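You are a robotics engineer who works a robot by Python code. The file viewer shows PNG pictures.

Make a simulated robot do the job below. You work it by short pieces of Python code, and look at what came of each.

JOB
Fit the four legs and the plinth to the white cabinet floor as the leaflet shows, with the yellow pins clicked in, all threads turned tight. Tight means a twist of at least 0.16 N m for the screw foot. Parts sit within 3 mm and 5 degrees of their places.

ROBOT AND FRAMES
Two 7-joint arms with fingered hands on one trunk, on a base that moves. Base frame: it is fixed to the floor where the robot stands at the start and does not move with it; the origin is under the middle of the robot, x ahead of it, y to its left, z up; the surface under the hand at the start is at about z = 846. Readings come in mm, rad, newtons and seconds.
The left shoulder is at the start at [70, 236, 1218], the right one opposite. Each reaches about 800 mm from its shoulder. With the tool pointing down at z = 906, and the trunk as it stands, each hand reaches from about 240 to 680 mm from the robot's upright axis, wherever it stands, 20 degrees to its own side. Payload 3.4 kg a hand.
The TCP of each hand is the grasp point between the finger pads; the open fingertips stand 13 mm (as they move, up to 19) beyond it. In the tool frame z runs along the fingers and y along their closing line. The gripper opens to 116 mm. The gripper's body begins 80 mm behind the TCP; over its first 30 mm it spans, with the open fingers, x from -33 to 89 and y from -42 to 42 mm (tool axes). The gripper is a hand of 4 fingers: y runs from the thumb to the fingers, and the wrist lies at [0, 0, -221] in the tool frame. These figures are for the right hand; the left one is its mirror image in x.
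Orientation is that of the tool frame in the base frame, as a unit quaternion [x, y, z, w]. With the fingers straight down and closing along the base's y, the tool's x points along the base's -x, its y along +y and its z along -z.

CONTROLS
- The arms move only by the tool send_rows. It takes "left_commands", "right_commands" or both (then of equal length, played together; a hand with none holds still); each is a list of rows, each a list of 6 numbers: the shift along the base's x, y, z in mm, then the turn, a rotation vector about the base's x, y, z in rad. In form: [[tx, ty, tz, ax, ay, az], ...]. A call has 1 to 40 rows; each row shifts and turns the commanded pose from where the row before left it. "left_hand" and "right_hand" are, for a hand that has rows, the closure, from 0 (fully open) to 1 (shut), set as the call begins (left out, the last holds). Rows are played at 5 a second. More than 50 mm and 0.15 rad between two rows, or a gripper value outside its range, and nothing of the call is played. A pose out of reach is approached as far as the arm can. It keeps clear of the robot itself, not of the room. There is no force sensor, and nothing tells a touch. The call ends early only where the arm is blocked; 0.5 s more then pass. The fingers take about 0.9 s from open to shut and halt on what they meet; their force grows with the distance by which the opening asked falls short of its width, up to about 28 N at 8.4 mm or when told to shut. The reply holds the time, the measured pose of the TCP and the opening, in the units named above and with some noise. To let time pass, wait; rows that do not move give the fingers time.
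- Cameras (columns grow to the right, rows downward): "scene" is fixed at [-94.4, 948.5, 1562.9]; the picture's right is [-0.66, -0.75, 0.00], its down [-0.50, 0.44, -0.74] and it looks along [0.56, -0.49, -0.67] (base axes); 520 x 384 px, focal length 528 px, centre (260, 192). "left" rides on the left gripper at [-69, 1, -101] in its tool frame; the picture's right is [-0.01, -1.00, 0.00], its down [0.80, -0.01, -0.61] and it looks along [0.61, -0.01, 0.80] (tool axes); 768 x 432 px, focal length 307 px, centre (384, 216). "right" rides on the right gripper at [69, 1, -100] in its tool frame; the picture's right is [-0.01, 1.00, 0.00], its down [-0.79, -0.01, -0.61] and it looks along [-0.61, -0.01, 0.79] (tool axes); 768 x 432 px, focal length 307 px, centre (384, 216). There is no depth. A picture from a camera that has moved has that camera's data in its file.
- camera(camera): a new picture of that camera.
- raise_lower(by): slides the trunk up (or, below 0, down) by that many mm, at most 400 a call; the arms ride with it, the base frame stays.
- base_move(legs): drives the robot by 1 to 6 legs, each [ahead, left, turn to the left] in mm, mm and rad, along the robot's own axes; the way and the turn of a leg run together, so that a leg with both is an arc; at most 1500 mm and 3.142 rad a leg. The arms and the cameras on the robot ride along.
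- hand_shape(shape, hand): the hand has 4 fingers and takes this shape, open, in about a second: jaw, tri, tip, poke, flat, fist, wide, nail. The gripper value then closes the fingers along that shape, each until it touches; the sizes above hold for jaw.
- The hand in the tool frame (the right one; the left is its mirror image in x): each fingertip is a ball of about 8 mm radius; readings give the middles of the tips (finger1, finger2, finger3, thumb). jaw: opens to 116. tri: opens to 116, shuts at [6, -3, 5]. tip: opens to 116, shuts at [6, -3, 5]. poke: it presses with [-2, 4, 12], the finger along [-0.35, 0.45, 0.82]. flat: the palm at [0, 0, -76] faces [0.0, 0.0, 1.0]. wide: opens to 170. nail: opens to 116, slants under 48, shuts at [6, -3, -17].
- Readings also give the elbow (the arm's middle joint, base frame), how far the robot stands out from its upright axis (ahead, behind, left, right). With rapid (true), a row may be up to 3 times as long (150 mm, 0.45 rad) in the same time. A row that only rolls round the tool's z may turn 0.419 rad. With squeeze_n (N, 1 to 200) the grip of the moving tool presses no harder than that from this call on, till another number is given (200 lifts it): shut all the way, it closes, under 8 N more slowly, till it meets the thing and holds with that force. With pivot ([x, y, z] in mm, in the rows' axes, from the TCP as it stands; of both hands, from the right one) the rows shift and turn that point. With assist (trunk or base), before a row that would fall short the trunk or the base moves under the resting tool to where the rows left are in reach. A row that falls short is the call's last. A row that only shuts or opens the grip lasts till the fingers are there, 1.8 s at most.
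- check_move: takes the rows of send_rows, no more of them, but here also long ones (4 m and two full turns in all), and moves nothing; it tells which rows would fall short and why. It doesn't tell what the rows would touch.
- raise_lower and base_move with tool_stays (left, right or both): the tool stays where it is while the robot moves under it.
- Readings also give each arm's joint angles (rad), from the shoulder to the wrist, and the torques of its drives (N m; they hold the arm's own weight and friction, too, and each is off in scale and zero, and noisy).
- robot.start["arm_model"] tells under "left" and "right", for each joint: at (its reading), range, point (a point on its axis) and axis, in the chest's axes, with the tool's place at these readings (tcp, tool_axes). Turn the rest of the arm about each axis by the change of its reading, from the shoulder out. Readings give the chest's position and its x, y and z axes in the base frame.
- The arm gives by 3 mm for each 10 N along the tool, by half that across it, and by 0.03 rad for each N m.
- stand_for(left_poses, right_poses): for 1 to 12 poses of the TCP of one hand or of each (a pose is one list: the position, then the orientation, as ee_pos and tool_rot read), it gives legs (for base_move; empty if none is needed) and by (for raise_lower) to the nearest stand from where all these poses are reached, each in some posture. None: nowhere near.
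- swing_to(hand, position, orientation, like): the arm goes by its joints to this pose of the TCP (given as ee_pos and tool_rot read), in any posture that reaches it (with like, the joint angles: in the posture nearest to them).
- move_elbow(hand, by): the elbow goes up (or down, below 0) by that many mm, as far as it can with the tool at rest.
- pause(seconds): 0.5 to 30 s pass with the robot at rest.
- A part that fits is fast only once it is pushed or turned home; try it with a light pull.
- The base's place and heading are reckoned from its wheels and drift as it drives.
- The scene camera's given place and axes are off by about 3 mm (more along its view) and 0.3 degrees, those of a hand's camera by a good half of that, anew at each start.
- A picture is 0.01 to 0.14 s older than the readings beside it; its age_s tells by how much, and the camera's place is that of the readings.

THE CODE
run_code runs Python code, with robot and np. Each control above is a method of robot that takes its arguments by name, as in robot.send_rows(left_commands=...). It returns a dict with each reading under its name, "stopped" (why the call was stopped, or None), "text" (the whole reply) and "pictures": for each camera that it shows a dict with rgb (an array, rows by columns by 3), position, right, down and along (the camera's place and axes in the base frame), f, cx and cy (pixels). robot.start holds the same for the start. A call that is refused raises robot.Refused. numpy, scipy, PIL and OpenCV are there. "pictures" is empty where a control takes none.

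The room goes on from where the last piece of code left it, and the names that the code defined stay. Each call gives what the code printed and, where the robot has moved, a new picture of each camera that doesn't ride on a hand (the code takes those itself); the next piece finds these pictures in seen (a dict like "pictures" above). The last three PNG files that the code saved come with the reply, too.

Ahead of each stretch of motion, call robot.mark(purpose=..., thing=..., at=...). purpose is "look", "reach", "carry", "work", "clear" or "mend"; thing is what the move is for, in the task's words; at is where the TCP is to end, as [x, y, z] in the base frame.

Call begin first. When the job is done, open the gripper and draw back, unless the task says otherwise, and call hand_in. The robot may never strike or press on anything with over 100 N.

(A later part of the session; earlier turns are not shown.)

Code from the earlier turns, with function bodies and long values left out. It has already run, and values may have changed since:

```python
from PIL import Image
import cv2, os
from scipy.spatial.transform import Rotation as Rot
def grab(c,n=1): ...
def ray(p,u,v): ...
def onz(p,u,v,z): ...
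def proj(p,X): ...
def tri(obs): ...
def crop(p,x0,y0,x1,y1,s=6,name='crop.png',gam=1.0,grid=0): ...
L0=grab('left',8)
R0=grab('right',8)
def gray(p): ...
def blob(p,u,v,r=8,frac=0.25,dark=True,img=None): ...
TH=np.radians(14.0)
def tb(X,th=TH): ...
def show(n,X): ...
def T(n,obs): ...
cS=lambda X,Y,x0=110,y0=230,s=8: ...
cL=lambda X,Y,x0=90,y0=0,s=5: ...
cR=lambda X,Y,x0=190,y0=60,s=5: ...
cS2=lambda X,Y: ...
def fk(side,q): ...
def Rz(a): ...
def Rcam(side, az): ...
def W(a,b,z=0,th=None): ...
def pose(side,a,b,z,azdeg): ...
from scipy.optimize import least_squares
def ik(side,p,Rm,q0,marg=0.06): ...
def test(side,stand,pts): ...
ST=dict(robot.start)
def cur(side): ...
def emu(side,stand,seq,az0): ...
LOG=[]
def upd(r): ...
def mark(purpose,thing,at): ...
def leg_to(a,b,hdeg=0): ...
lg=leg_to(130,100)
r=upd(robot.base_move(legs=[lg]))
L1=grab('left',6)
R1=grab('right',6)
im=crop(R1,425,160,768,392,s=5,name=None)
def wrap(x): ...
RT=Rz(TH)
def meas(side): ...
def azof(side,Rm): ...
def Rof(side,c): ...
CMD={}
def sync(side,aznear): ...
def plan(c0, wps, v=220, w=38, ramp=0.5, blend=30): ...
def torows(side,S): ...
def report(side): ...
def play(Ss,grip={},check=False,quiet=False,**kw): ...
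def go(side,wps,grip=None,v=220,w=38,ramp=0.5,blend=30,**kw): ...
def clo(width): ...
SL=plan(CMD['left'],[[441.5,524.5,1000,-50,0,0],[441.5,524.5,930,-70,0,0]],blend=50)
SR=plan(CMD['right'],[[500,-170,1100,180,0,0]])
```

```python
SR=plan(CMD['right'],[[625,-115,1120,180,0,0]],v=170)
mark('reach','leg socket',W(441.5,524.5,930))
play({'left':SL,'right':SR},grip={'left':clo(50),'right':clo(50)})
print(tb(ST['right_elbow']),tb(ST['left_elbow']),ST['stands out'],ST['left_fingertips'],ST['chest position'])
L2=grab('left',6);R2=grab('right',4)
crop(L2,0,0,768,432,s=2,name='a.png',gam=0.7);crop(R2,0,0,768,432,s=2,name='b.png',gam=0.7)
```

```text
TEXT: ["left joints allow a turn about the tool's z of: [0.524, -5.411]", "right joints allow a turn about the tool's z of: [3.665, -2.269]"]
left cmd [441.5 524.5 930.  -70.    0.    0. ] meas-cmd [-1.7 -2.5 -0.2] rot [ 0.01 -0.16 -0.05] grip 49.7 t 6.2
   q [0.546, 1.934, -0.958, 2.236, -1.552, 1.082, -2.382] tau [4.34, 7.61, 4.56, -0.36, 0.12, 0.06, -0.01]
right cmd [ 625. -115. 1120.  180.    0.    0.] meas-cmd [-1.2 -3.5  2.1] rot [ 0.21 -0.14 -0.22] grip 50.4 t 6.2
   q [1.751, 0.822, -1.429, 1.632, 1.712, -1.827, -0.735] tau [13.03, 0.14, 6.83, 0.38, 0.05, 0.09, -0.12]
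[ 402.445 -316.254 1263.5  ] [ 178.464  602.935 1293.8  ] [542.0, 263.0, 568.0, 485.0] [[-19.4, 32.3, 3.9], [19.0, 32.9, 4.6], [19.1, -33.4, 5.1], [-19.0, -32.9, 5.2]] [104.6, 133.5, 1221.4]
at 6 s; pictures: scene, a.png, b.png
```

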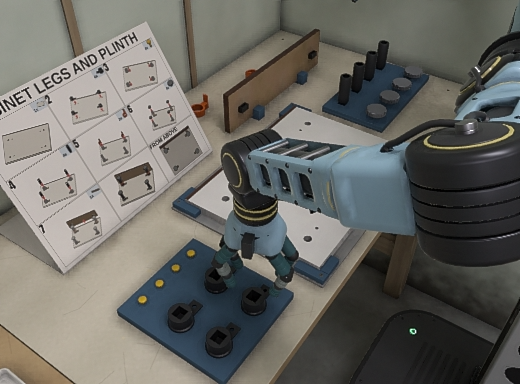

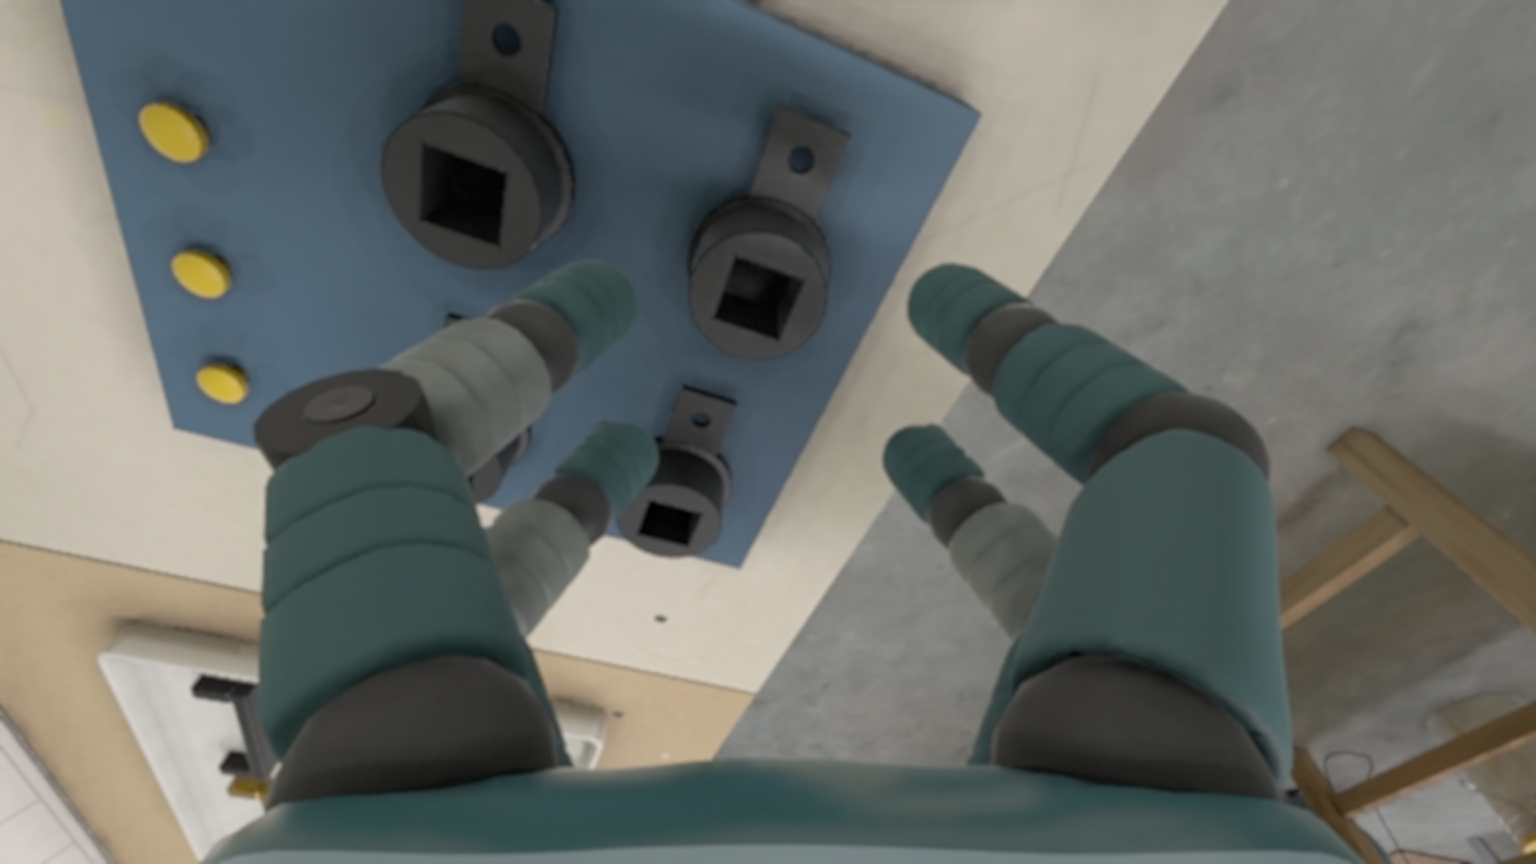

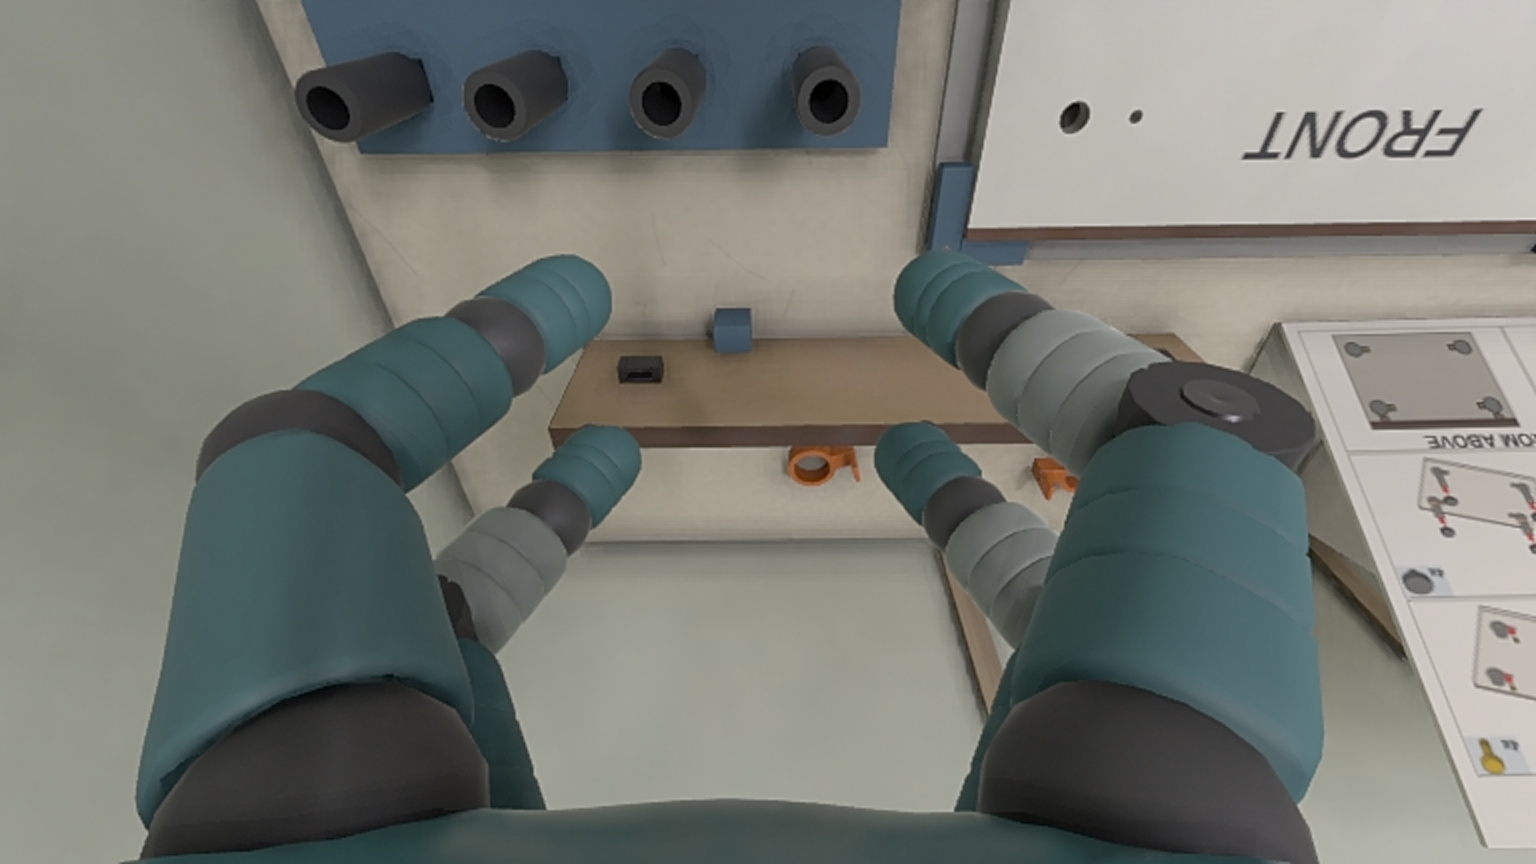

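```python
from scipy.ndimage import map_coordinates, gaussian_filter1d, gaussian_filter
def totab(p):
    q=dict(p)
    for k in ['position','right','down','along']: q[k]=RT.T@np.asarray(p[k])
    U,_,Vt=np.linalg.svd(np.stack([q['right'],q['down'],q['along']],1)); M=U@Vt
    q['right'],q['down'],q['along']=M.T
    q['cx']=p['cx']-.5;q['cy']=p['cy']-.5
    return q
PICS=[]
def look(side,n=5,name=None):
    p=totab(grab(side,n)); p['side']=side
    if side!='scene':
        p['cmd']=CMD[side].copy(); p['meas']=meas(side); p['tips']=np.array(ST[side+'_fingertips'])
    p['id']=len(PICS); PICS.append(p)
    if name: crop(p,0,0,p['rgb'].shape[1],p['rgb'].shape[0],s=2,name=name,gam=0.65,grid=50)
    return p
def circ(c,r,a0=0,a1=360,n=None):
    n=n or max(8,int(abs(a1-a0)/360*max(24,r*4)))
    t=np.radians(a0+(a1-a0)*(np.arange(n)+.5)/n)
    return np.asarray(c,float)+r*np.stack([np.cos(t),np.sin(t),0*t],1),np.stack([-np.sin(t),np.cos(t),0*t],1)
def seg(a,b,n=10,m=0.12):
    a=np.array(a,float);b=np.array(b,float);t=np.linspace(m,1-m,n)[:,None]
    return a+(b-a)*t,np.repeat([(b-a)/np.linalg.norm(b-a)],n,0)
def cat(L): return np.concatenate([x[0] for x in L]),np.concatenate([x[1] for x in L])
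def place(PT,x):
    Rm=Rz(np.radians(x[3])) if len(x)>3 else np.eye(3)
    if len(x)>4: Rm=Rot.from_rotvec(np.radians([x[4],x[5],0])).as_matrix()@Rm
    return PT[0]@Rm.T+np.asarray(x[:3]),PT[1]@Rm.T
def edges(p,PT,k=4,minG=1.5):
    uv=proj(p,PT[0]); t=proj(p,PT[0]+0.1*PT[1])-uv; t/=np.linalg.norm(t,axis=1)[:,None]+1e-12
    nrm=np.stack([t[:,1],-t[:,0]],1); s=np.arange(-k-2,k+2.01,0.25)
    prof=np.zeros((3,len(uv),len(s)))
    for o in (-1,0,1):
        xy=uv[:,None,:]+nrm[:,None,:]*s[None,:,None]+o*t[:,None,:]*0.7
        for c in range(3): prof[c]+=map_coordinates(p['f32'][:,:,c],[xy[...,1],xy[...,0]],order=1,mode='nearest')/3
    g=np.sqrt((gaussian_filter1d(prof,2.5,axis=2,order=1)**2).mean(0))*4
    gg=g*np.exp(-0.5*(s/(k*1.0))**2); gg[:,:8]=0;gg[:,-8:]=0
    ismax=np.zeros_like(g,bool); ismax[:,1:-1]=(g[:,1:-1]>=g[:,:-2])&(g[:,1:-1]>g[:,2:])
    i=(gg*ismax).argmax(1); ar=np.arange(len(uv)); ok=(gg*ismax).max(1)>0; i=np.clip(i,1,len(s)-2)
    y0,y1,y2=g[ar,i-1],g[ar,i],g[ar,i+1]
    off=s[i]+0.25*np.clip(0.5*(y0-y2)/(y0-2*y1+y2-1e-9),-1,1)
    H,Wd=p['f32'].shape[:2]
    ok&=(y1>minG)&(uv[:,0]>3)&(uv[:,0]<Wd-4)&(uv[:,1]>3)&(uv[:,1]<H-4)
    return uv+nrm*off[:,None],nrm,ok
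def fit(obs,x0,free=None,ks=(6,4,3,2),prior=None,verbose=True,fs=0.3):
    # obs: function x -> list of (picture,(points,tangents))
    x=np.array(x0,float); free=list(range(len(x))) if free is None else free
    for k in ks:
        E=[edges(p,PT,k) for p,PT in obs(x)]
        def res(y):
            xx=x.copy();xx[free]=y
            r=[(((proj(p,PT[0])-e)*n).sum(1))[ok] for (p,PT),(e,n,ok) in zip(obs(xx),E)]
            if prior is not None: r.append(prior(xx))
            return np.concatenate(r)
        s=least_squares(res,x[free],loss='cauchy',f_scale=max(fs,k*0.15)); x[free]=s.x
    r=res(x[free])
    if verbose:
        try: sd=np.sqrt(np.diag(np.linalg.inv(s.jac.T@s.jac)))*1.48*np.median(np.abs(r))
        except Exception: sd=None
        print('fit',np.round(x,2),'n',len(r),'med',round(np.median(np.abs(r)),3),'in',round((np.abs(r)<0.7).mean(),2),'sd',None if sd is None else np.round(sd,2))
    return x
def overlay(p,PTs,name='a.png',s=5,box=None,gam=0.55,pad=25):
    uv=np.concatenate([proj(p,PT[0]) for PT in PTs]); H,Wd=p['f32'].shape[:2]
    if box is None: box=[max(0,int(uv[:,0].min())-pad),max(0,int(uv[:,1].min())-pad),min(Wd,int(uv[:,0].max())+pad),min(H,int(uv[:,1].max())+pad)]
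    s=min(s,max(1,int(1500/max(box[2]-box[0],box[3]-box[1]))))
    im=crop(p,*box,s=s,name=None,gam=gam,grid=20)
    cols=[(255,0,0),(0,255,0),(0,255,255),(255,0,255),(255,255,0)]
    for j,PT in enumerate(PTs):
        for u,v in proj(p,PT[0]): cv2.circle(im,(int((u-box[0]+.5)*s),int((v-box[1]+.5)*s)),1,cols[j%5],-1)
    Image.fromarray(im).save(name)
L2t=look('left',8)
for n,u,v,z in [('B top',380,149,875.5),('B tab',400.5,79.5,855.5),('A top',231.5,96,875.5),('A tab',253,19.5,855.5),('D top',334.5,262,875.5),('D tab',350.5,210,855.5),('tab c1',389,53,855.5),('tab c2',424.5,67,855.5),('sq',368.5,128,875.5),('sq',401.5,140,875.5),('sq',390.5,169,875.5),('sq',358,158,875.5),('rim',380,179,875.5),('pin',86,66,862),('pin',100,137,862),('pin',110.5,192,862)]: print(n,onz(L2t,u,v,z))
crop(L2t,170,0,450,200,s=5,name='a.png',gam=0.5,grid=20)
```

```text
B top [439.312 526.839 875.5  ]
B tab [439.815 493.929 855.5  ]
A top [517.47 526.   875.5 ]
A tab [517.174 493.666 855.5  ]
D top [439.829 621.022 875.5  ]
D tab [439.839 587.004 855.5  ]
tab c1 [450.216 484.169 855.5  ]
tab c2 [430.349 483.79  855.5  ]
sq [449.041 517.788 875.5  ]
sq [430.284 517.887 875.5  ]
sq [429.444 536.335 875.5  ]
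sq [448.956 536.24  875.5  ]
rim [432.803 544.637 875.5  ]
pin [592.222 542.382 862.   ]
pin [592.189 582.76  862.   ]
pin [592.369 623.372 862.   ]
at 6 s; pictures: a.png
```

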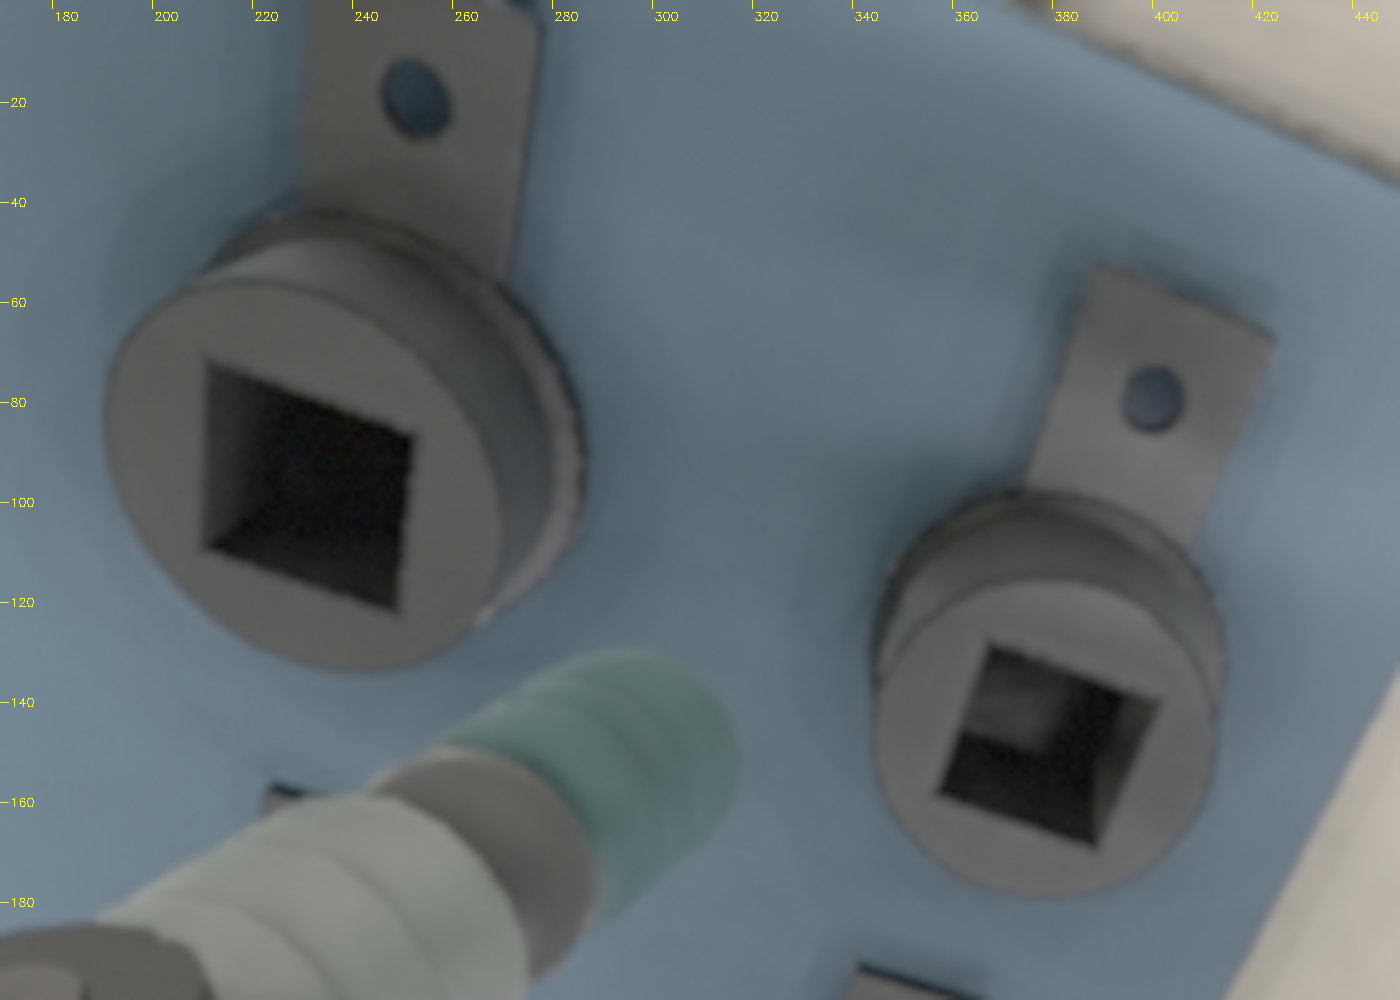

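```python
# socket frame: origin at the centre of the top face, +x toward the tab
def sock_model(d,parts='sq rim hole tab'):
    s,r1,h,rh,tw,tl=d; L=[]; q=s/2
    if 'sq' in parts: L+=[seg([q,q,0],[-q,q,0]),seg([-q,q,0],[-q,-q,0]),seg([-q,-q,0],[q,-q,0]),seg([q,-q,0],[q,q,0])]
    if 'rim' in parts: L+=[circ([0,0,0],r1,n=60)]
    if 'hole' in parts: L+=[circ([32,0,-h],rh,n=24)]
    if 'tab' in parts: L+=[seg([25,tw/2,-h],[tl,tw/2,-h]),seg([25,-tw/2,-h],[tl,-tw/2,-h]),seg([tl,tw/2,-h],[tl,-tw/2,-h])]
    return cat(L)
def backp(p,X,z):
    u,v=proj(p,X); return onz(p,u,v,z)
B0=backp(L2t,[439.4,527,875.5],880);A0=backp(L2t,[517.5,526,875.5],880);D0=backp(L2t,[439.8,621,875.5],880)
def ob(x): return [(L2t,place(sock_model(x[:6]),[x[7+3*i],x[8+3*i],x[6],x[9+3*i]])) for i in range(2)]+[(L2t,place(sock_model(x[:6],'sq hole'),[x[13],x[14],x[6],x[15]]))]
x=fit(ob,[18.2,18.7,20,3.1,19.6,41.6,880,B0[0],B0[1],-90,A0[0],A0[1],-90,D0[0],D0[1],-90],ks=(4,3,2,2))
overlay(L2t,[o[1] for o in ob(x)])
```

```text
fit [ 18.55  18.3   21.28   3.39  19.92  41.77 880.33 440.41 525.39 -90.07 516.11 525.04 -89.79 440.83 616.17 -90.35] n 357 med 0.205 in 0.83 sd [0.08 0.06 0.35 0.03 0.12 0.11 0.44 0.08 0.19 0.13 0.16 0.19 0.18 0.09 0.52 0.19]
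at 6 s; pictures: a.png
```

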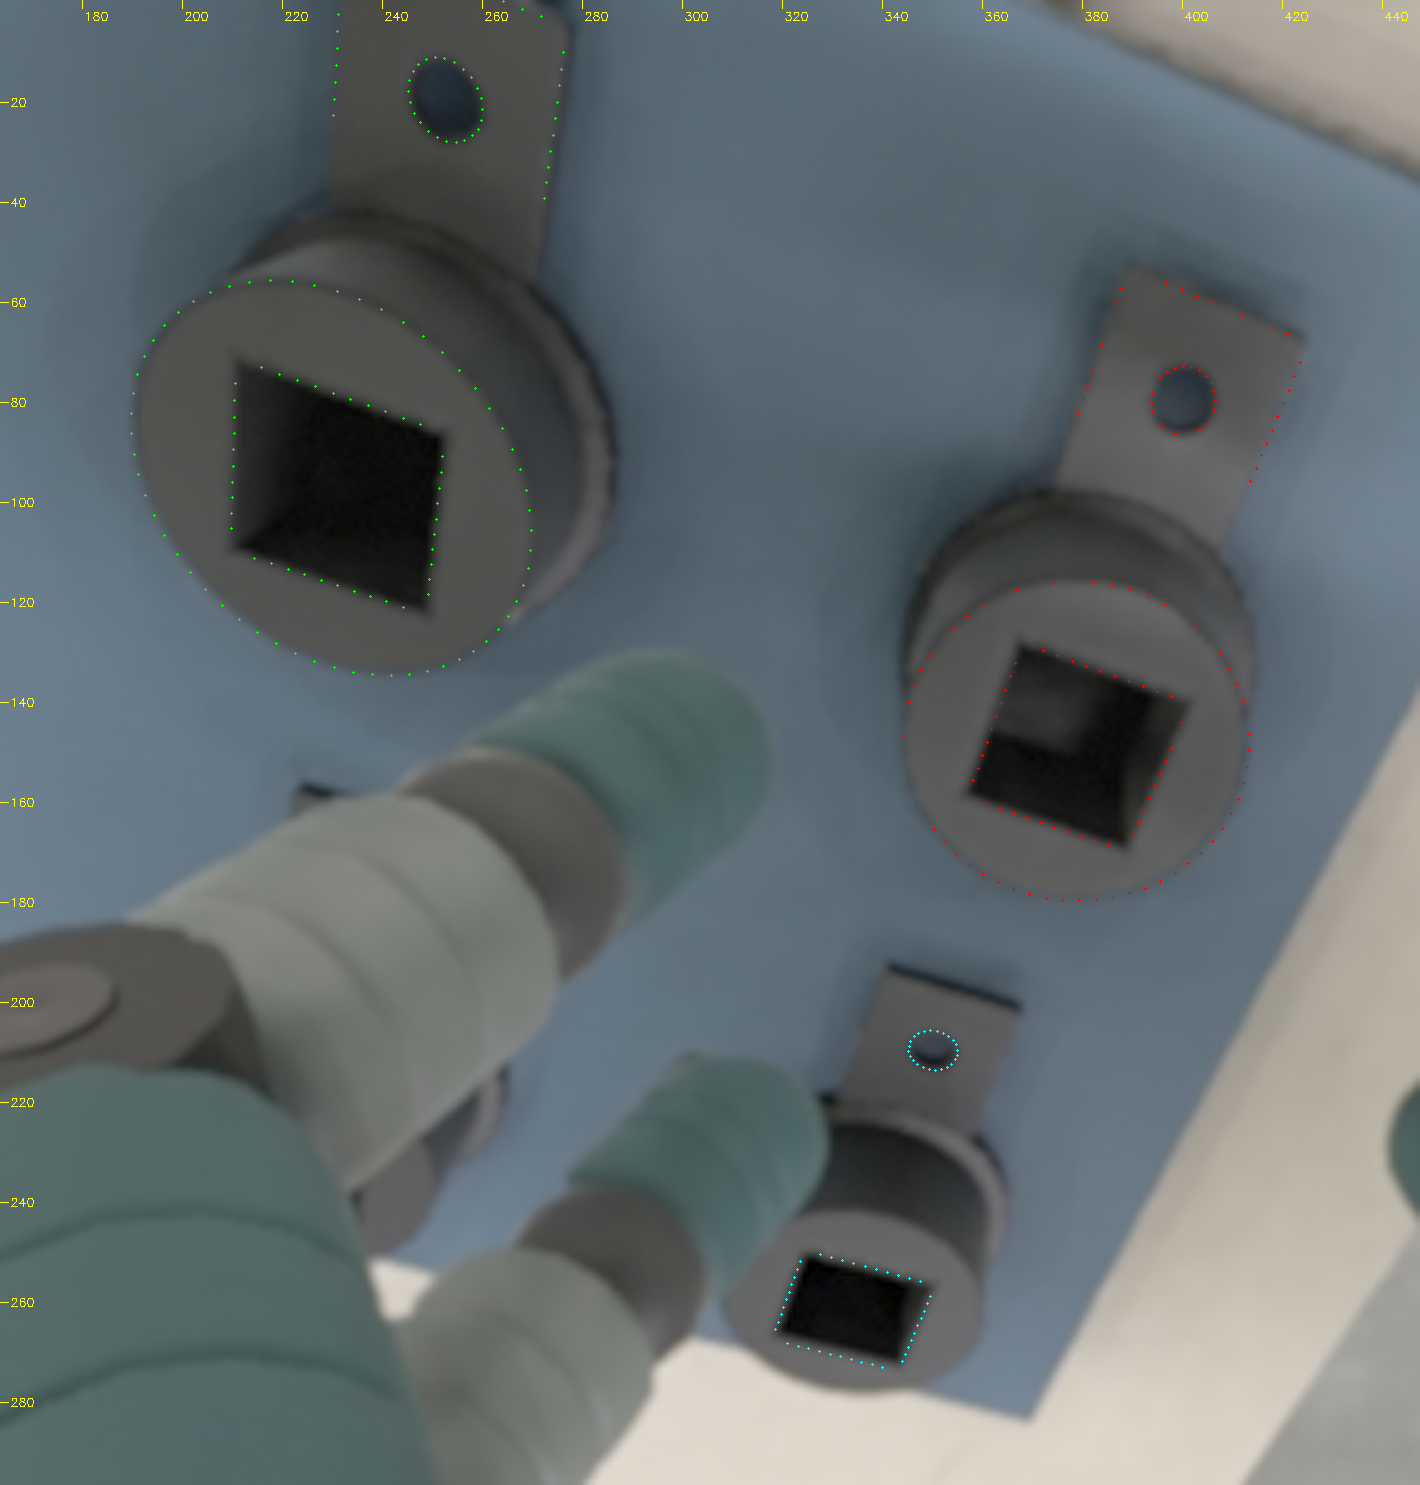

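```python
def intool(p):
    q=dict(p); t,Rm=p['meas']
    q['position']=Rm.T@(p['position']-t)
    for k in ['right','down','along']: q[k]=Rm.T@p[k]
    return q
def sph(cam,c,r,a0,a1,n=24):
    d=c-cam['position'];D=np.linalg.norm(d);d=d/D
    e1=cam['right']-d*(cam['right']@d);e1/=np.linalg.norm(e1);e2=np.cross(d,e1)
    cc=c-d*r*r/D;rr=r*np.sqrt(1-r*r/D/D);t=np.radians(np.linspace(a0,a1,n))[:,None]
    return cc+rr*(np.cos(t)*e1+np.sin(t)*e2),-np.sin(t)*e1+np.cos(t)*e2
R2t=look('right',5)
for p,nm in [(L2t,'a.png'),(R2t,'b.png')]:
    q=intool(p); print(q['position'],q['right'],q['down'],q['along'],p['tips'])
    overlay(q,[sph(q,t,8,0,360,40) for t in p['tips']],nm)
```

```text
[ -68.506    0.021 -101.544] [-0.009 -1.    -0.002] [ 0.794 -0.006 -0.607] [ 0.607 -0.007  0.794] [[-19.4  32.3   3.9]
 [ 19.   32.9   4.6]
 [ 19.1 -33.4   5.1]
 [-19.  -32.9   5.2]]
[  70.41     2.368 -101.466] [-0.008  1.     0.   ] [-0.794 -0.006 -0.608] [-0.608 -0.005  0.794] [[ 18.6  33.4   4.1]
 [-18.9  32.6   3.8]
 [-18.9 -33.1   5. ]
 [ 19.6 -33.1   4.1]]
at 6 s; pictures: a.png, b.png
```

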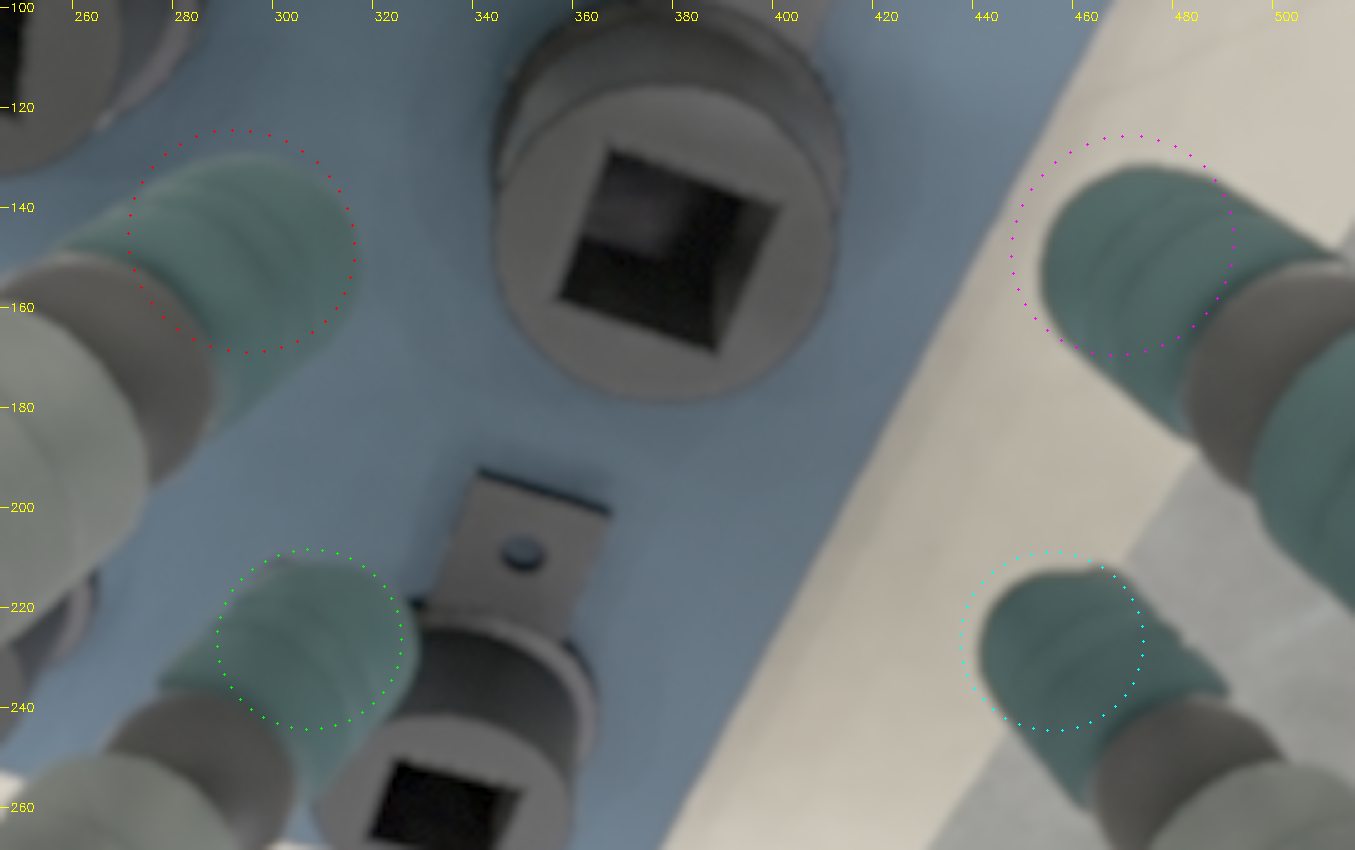

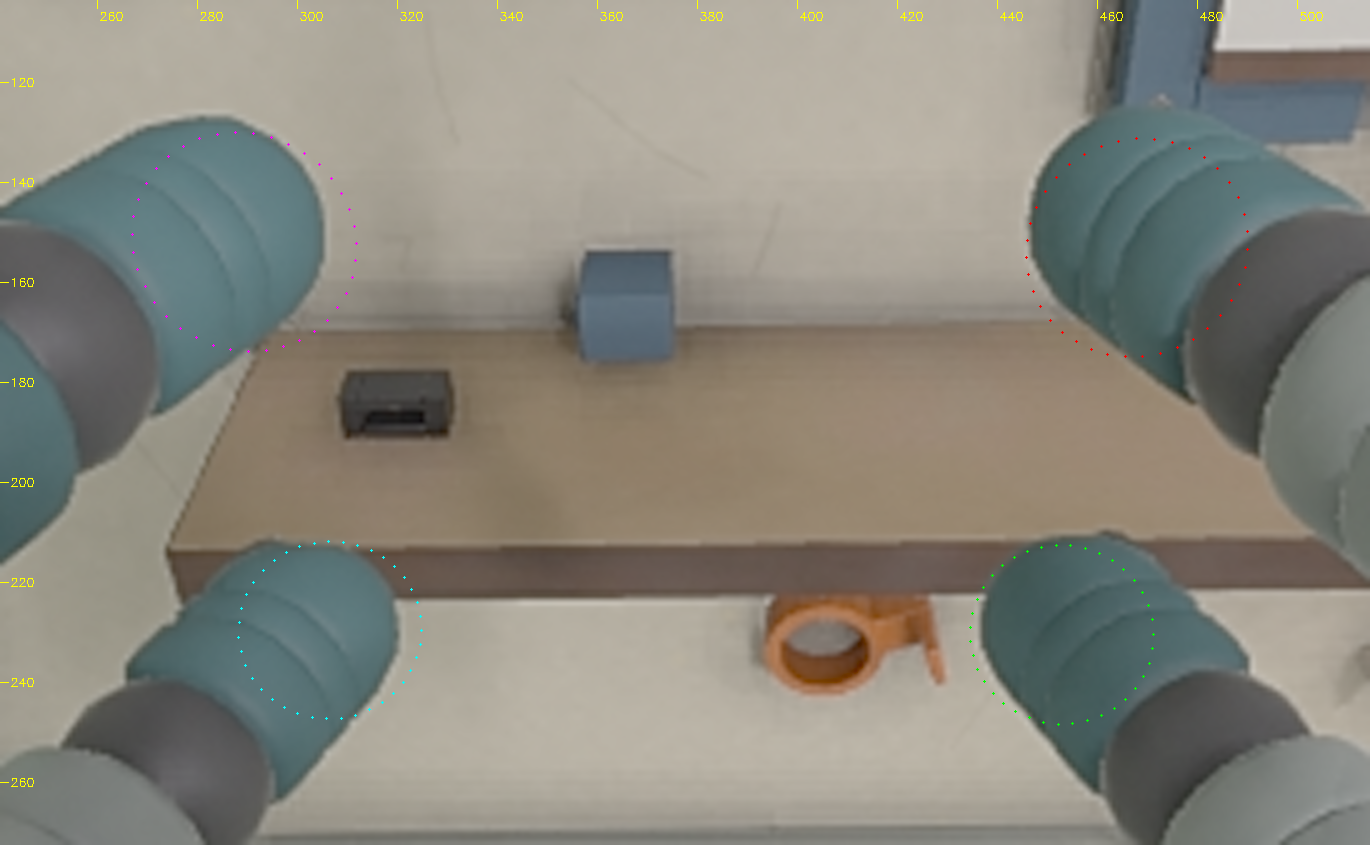

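```python
for p in [L0,L1,L2,R0,R1,R2]: print(p['position'],p['along'],p['right'])
for side,p,st in [('left',L0,robot.start),('left',L1,LOG[0]),('left',L2,LOG[1]),('right',R0,robot.start),('right',R1,LOG[0]),('right',R2,LOG[1])]:
    Rm=Rot.from_quat(st[side+'_tool_rot']).as_matrix(); t=np.array(st[side+'_ee_pos'])
    print(side,t,Rm.T@(p['position']-t),Rm.T@p['along']*1000,Rm.T@p['right']*1000)
    pp,RR,_,_=fk(side,st[side+'_joint angles']); C=np.array(st['chest axes']).T
    print('    fk',C@pp+st['chest position'])
```

```text
[ 410.8  446.3 1255.6] [-0.608 -0.007 -0.794] [ 0.01  -1.     0.001]
[ 395.7  664.4 1255. ] [-0.591 -0.152 -0.792] [ 0.246 -0.969  0.002]
[ 338.5  556.  1031.4] [-0.343  0.5   -0.795] [-0.824 -0.566 -0.001]
[ 381.8   54.6 1277.2] [ 0.605 -0.005 -0.796] [ 0.007  1.    -0.001]
[ 462.5  274.7 1276.2] [ 0.589  0.137 -0.796] [-0.23   0.973 -0.002]
[ 564.8   21.  1223.4] [ 0.593  0.143 -0.792] [-0.231  0.973  0.003]
left [ 340.9  446.4 1153.3] [ -69.695   -0.1   -102.44 ] [606.311  -7.2   795.214] [  -10.298 -1000.       -1.021]
    fk [ 338.023  445.386 1156.518]
left [ 327.9  647.7 1155.3] [-69.604  -0.106 -99.855] [608.165  -5.213 793.765] [  -8.234 -999.95    -0.273]
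    fk [ 326.034  643.991 1154.91 ]
left [300.5 612.9 929.8] [ -68.506    0.021 -101.544] [607.277  -7.003 794.483] [  -9.259 -999.926   -1.597]
    fk [297.535 612.575 932.453]
right [ 449.3   52.7 1176.7] [  67.704    1.564 -100.368] [-606.2     -2.497  795.297] [  -5.3   1000.013   -0.813]
    fk [ 447.696   51.312 1177.72 ]
right [ 528.2  290.6 1175.3] [  68.044   -0.009 -100.599] [-608.421   -5.219  793.622] [-10.847 999.956  -1.734]
    fk [ 526.475  288.136 1176.746]
right [ 633.9   35.9 1122.1] [  70.41     2.368 -101.466] [-608.281   -5.189  793.788] [  -7.944 1000.001    0.45 ]
    fk [ 631.247   36.104 1124.23 ]
at 6 s; pictures: none, as the robot has not moved
```

```python
MOUNT={'left':np.array([-69.5,1.2,-100.6]),'right':np.array([69,3.0,-100.3])}
def camR(al,ri):
    al=np.array(al)/np.linalg.norm(al); ri=np.array(ri)-al*(al@ri); ri/=np.linalg.norm(ri); return np.stack([ri,np.cross(al,ri),al],1)
MR={'left':camR([607.25,-6.5,794.5],[-9.3,-1000,-1.0]),'right':camR([-607.6,-4.3,794.2],[-8.0,1000,-0.7])}
def rebase(p):
    s=p['side']
    if 'raw' not in p: p['raw']={k:p[k].copy() for k in ['position','right','down','along']}
    Rc=np.stack([p['raw'][k] for k in ['right','down','along']],1)@MR[s].T
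    Rt=Rot.from_matrix([Rc,p['meas'][1]]).mean().as_matrix(); p['Rt']=Rt
    p['right'],p['down'],p['along']=(Rt@MR[s]).T
    p['position']=p['cmd'][:3]+Rt@MOUNT[s]
    p['off']=0.5*(p['meas'][0]+p['raw']['position']-Rt@MOUNT[s])-p['cmd'][:3]
    return p
_look=look
def look(side,n=5,name=None):
    p=_look(side,n,name)
    if side!='scene':
        rebase(p); print('pic',p['id'],side,'off',np.round(p['off'],1),'rot',np.round(np.degrees(Rot.from_matrix(p['Rt']@Rof(side,p['cmd']).T).as_rotvec()),2))
    return p
rebase(L2t);rebase(R2t)
SD=[18.55,18.2,21.2,3.39,19.9,41.8]
def fitsock(p,x0,parts='sq rim hole tab',free=None,ks=(7,5,3,2,2),**kw):
    return fit(lambda x:[(p,place(sock_model(SD,parts),x))],x0,free=free,ks=ks,**kw)
d=L2t['position']-L2t['raw']['position'];print(d)
xB=fitsock(L2t,np.r_[x[7:9]+d[:2],880.3+d[2],-90])
mark('reach','leg socket',W(xB[0],xB[1],875))
SL=plan(CMD['left'],[[xB[0],xB[1],905],[xB[0],xB[1],xB[2]-4.5]],v=80,blend=15)
SR=plan(CMD['right'],[[640,-100,1120]],v=40)
play({'left':SL,'right':SR})
print(tb(ST['right_elbow']),ST['stands out'])
p=look('left'); x1=fitsock(p,xB); overlay(p,[place(sock_model(SD),x1)],'a.png',pad=90)
```

```text
[ 3.129  1.981 -0.74 ]
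fit [443.94 527.03 880.94 -90.33] n 153 med 0.297 in 0.76 sd [0.1  0.12 0.34 0.17]
TEXT: ["left joints allow a turn about the tool's z of: [0.524, -5.236]", "right joints allow a turn about the tool's z of: [3.665, -2.269]"]
left cmd [443.94 527.03 876.44 -70.     0.     0.  ] meas-cmd [-4.6 -2.8  0.4] rot [ 0.01 -0.16 -0.05] grip 49.7 t 8.0
   q [0.469, 1.824, -1.014, 2.162, -1.681, 1.002, -2.344] tau [3.88, 7.22, 4.19, 0.2, -0.01, -0.1, 0.03]
right cmd [ 640. -100. 1120.  180.    0.    0.] meas-cmd [-2.8 -2.1  2. ] rot [ 0.21 -0.14 -0.22] grip 50.4 t 8.0
   q [1.782, 0.75, -1.471, 1.552, 1.723, -1.808, -0.744] tau [13.21, -0.58, 6.9, -0.12, -0.01, 0.19, -0.08]
[ 414.516 -303.805 1268.2  ] [556.0, 263.0, 573.0, 468.0]
pic 2 left off [-3.9 -2.6  0.5] rot [-0.03 -0.17 -0.03]
fit [444.72 527.11 879.38 -90.74] n 148 med 0.301 in 0.82 sd [0.07 0.07 0.15 0.14]
at 8 s; pictures: scene, a.png
```

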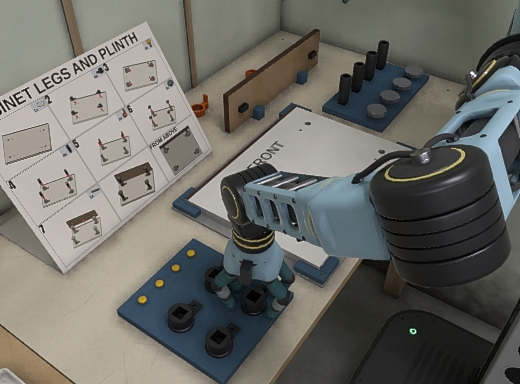

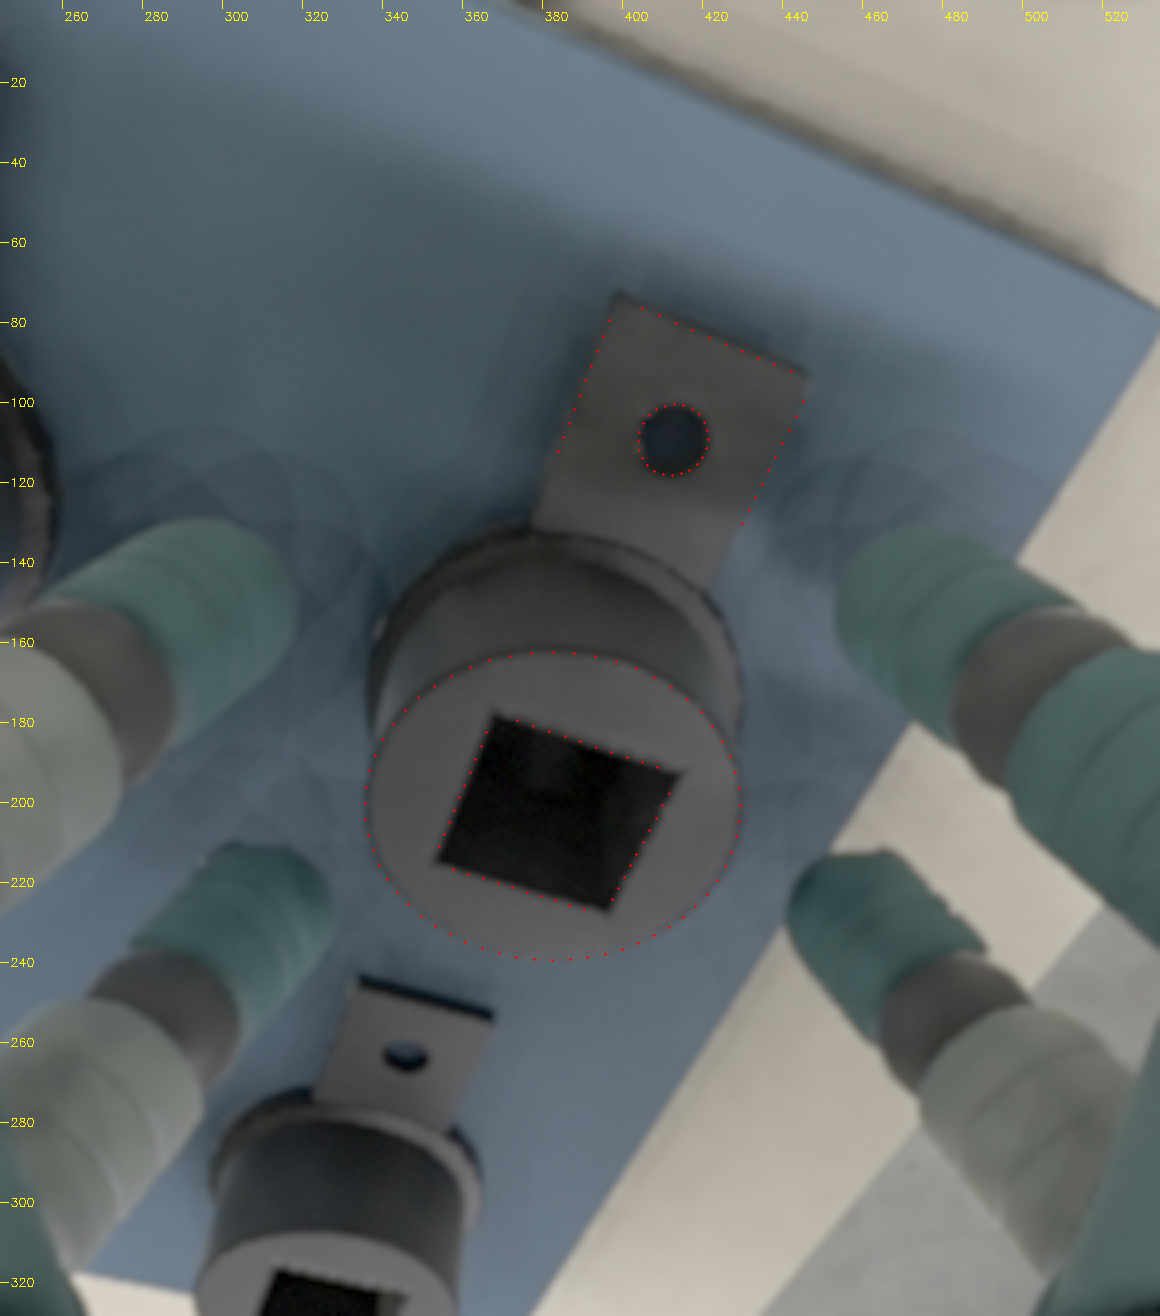

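```python
_play=play
def play(Ss,grip={},check=False,quiet=False,**kw):
    import io,contextlib
    b=io.StringIO()
    with contextlib.redirect_stdout(b): r=_play(Ss,grip,check,quiet,**kw)
    for l in b.getvalue().splitlines():
        if l.startswith('TEXT:'):
            e=[x for x in eval(l[5:]) if 'joints allow a turn' not in x]
            if e: print('TEXT:',e)
        else: print(l)
    return r
def grip(side,c,**kw):
    return play({side:CMD[side][None]},{side:c},**kw)
def inhand(p,x):
    c=p['cmd']; return np.r_[Rz(-np.radians(c[3]))@(np.array(x[:3])-c[:3]),x[3]-c[3]]
def held(side,h,c=None):
    c=CMD[side] if c is None else c; return np.r_[c[:3]+Rz(np.radians(c[3]))@h[:3],c[3]+h[3]]
mark('reach','leg socket',W(*CMD['left'][:3]))
grip('left',1.0)
p=look('left'); x2=fitsock(p,x1); hB=inhand(p,x2); print(hB,ST['left_fingertips']); PG=p
overlay(p,[place(sock_model(SD),x2)],'a.png',pad=90)
```

```text
left cmd [443.94 527.03 876.44 -70.     0.     0.  ] meas-cmd [-4.2 -2.8  0.2] rot [ 0.01 -0.16 -0.05] grip 12.0 t 9.9
   q [0.469, 1.824, -1.014, 2.162, -1.681, 1.002, -2.342] tau [4.26, 7.27, 4.18, 0.05, 0.09, 0.05, 0.04]
pic 3 left off [-3.5 -2.7  0.3] rot [-0.03 -0.18 -0.04]
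fit [444.   527.83 881.1  -85.44] n 133 med 0.572 in 0.58 sd [0.19 0.19 0.34 0.35]
[ -0.728   0.331   4.655 -15.439] [[-18.1, 10.4, 2.9], [19.3, 15.1, 3.7], [19.3, -13.0, 4.4], [-19.5, -5.8, 0.4]]
at 10 s; pictures: scene, a.png
```

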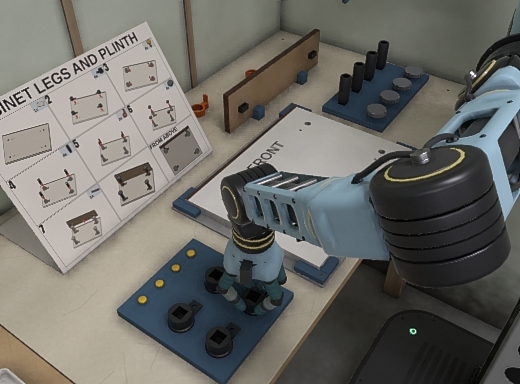

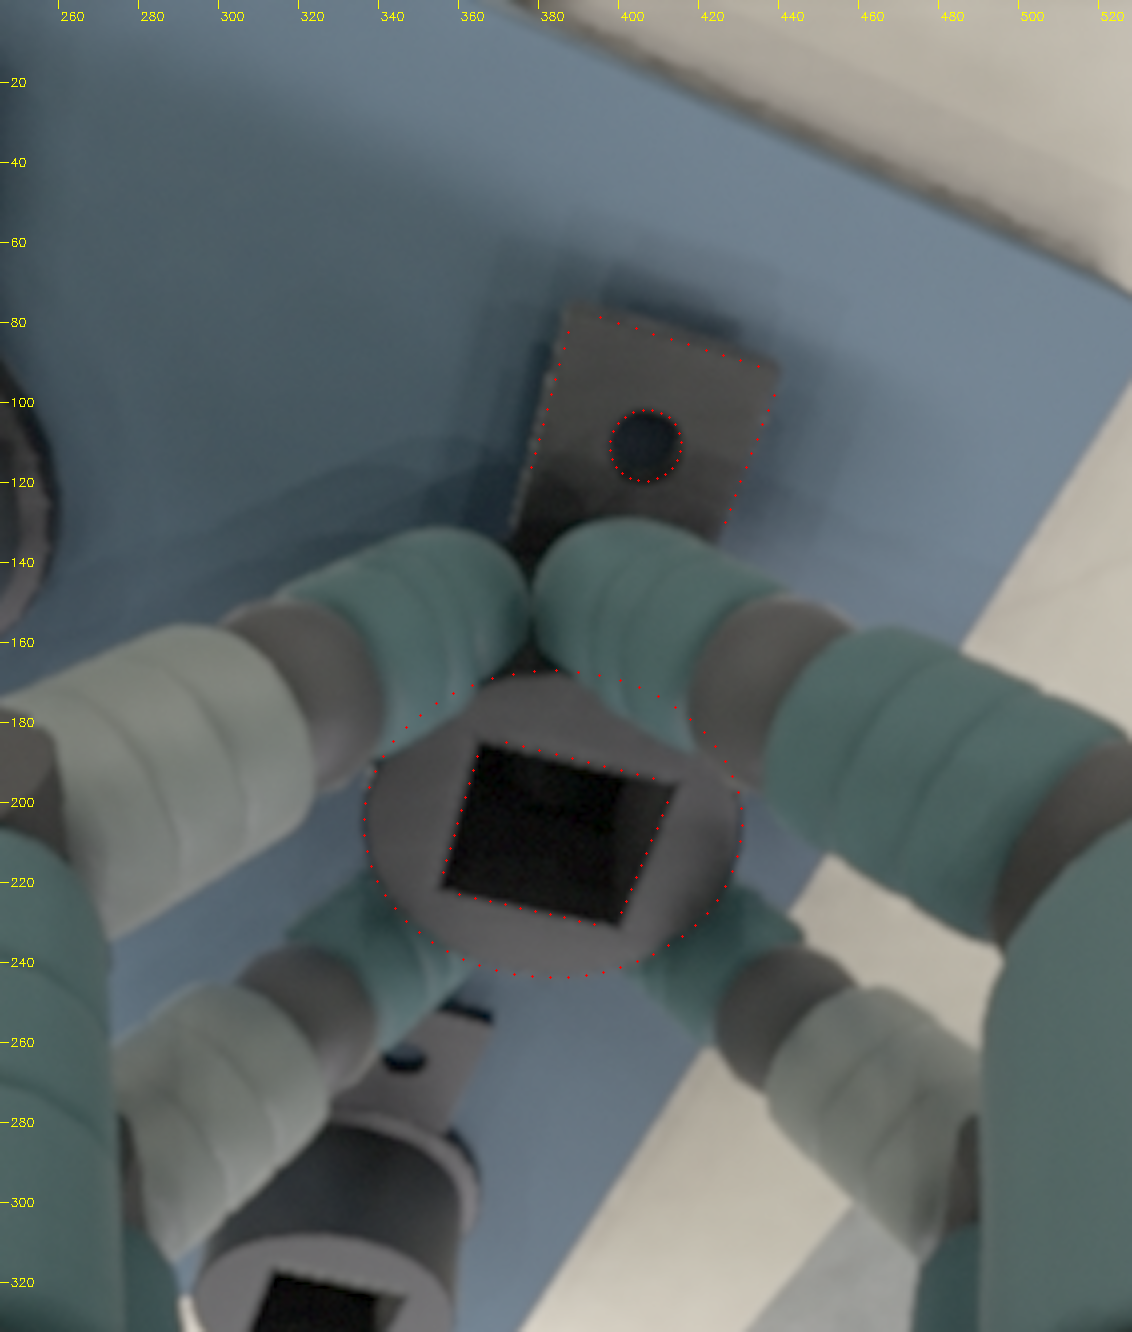

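```python
def sock_model2(d,arcs=((0,360),),parts='sq hole tab'):
    return cat([sock_model(d,parts)]+[circ([0,0,0],d[1],a0,a1) for a0,a1 in arcs])
p1=PICS[2]
def ob(x): return [(p1,place(sock_model(SD),x))]
print(fit(ob,np.r_[x1,0,0],ks=(3,2,2)))
def ob(x): return [(PG,place(sock_model2(SD,((10,35),(85,330))),x))]
x3=fit(ob,np.r_[x2,0,0],ks=(4,3,2,2)); overlay(PG,[o[1] for o in ob(x3)],'a.png',pad=40,s=7)
```

```text
fit [444.73 527.12 879.29 -90.17   0.07   1.01] n 147 med 0.256 in 0.78 sd [0.05 0.07 0.13 0.32 0.19 0.48]
[444.733 527.123 879.29  -90.17    0.074   1.005]
fit [443.68 528.28 880.67 -83.53  -1.91   1.69] n 144 med 0.32 in 0.64 sd [0.1  0.1  0.16 0.53 0.31 0.92]
at 10 s; pictures: a.png
```

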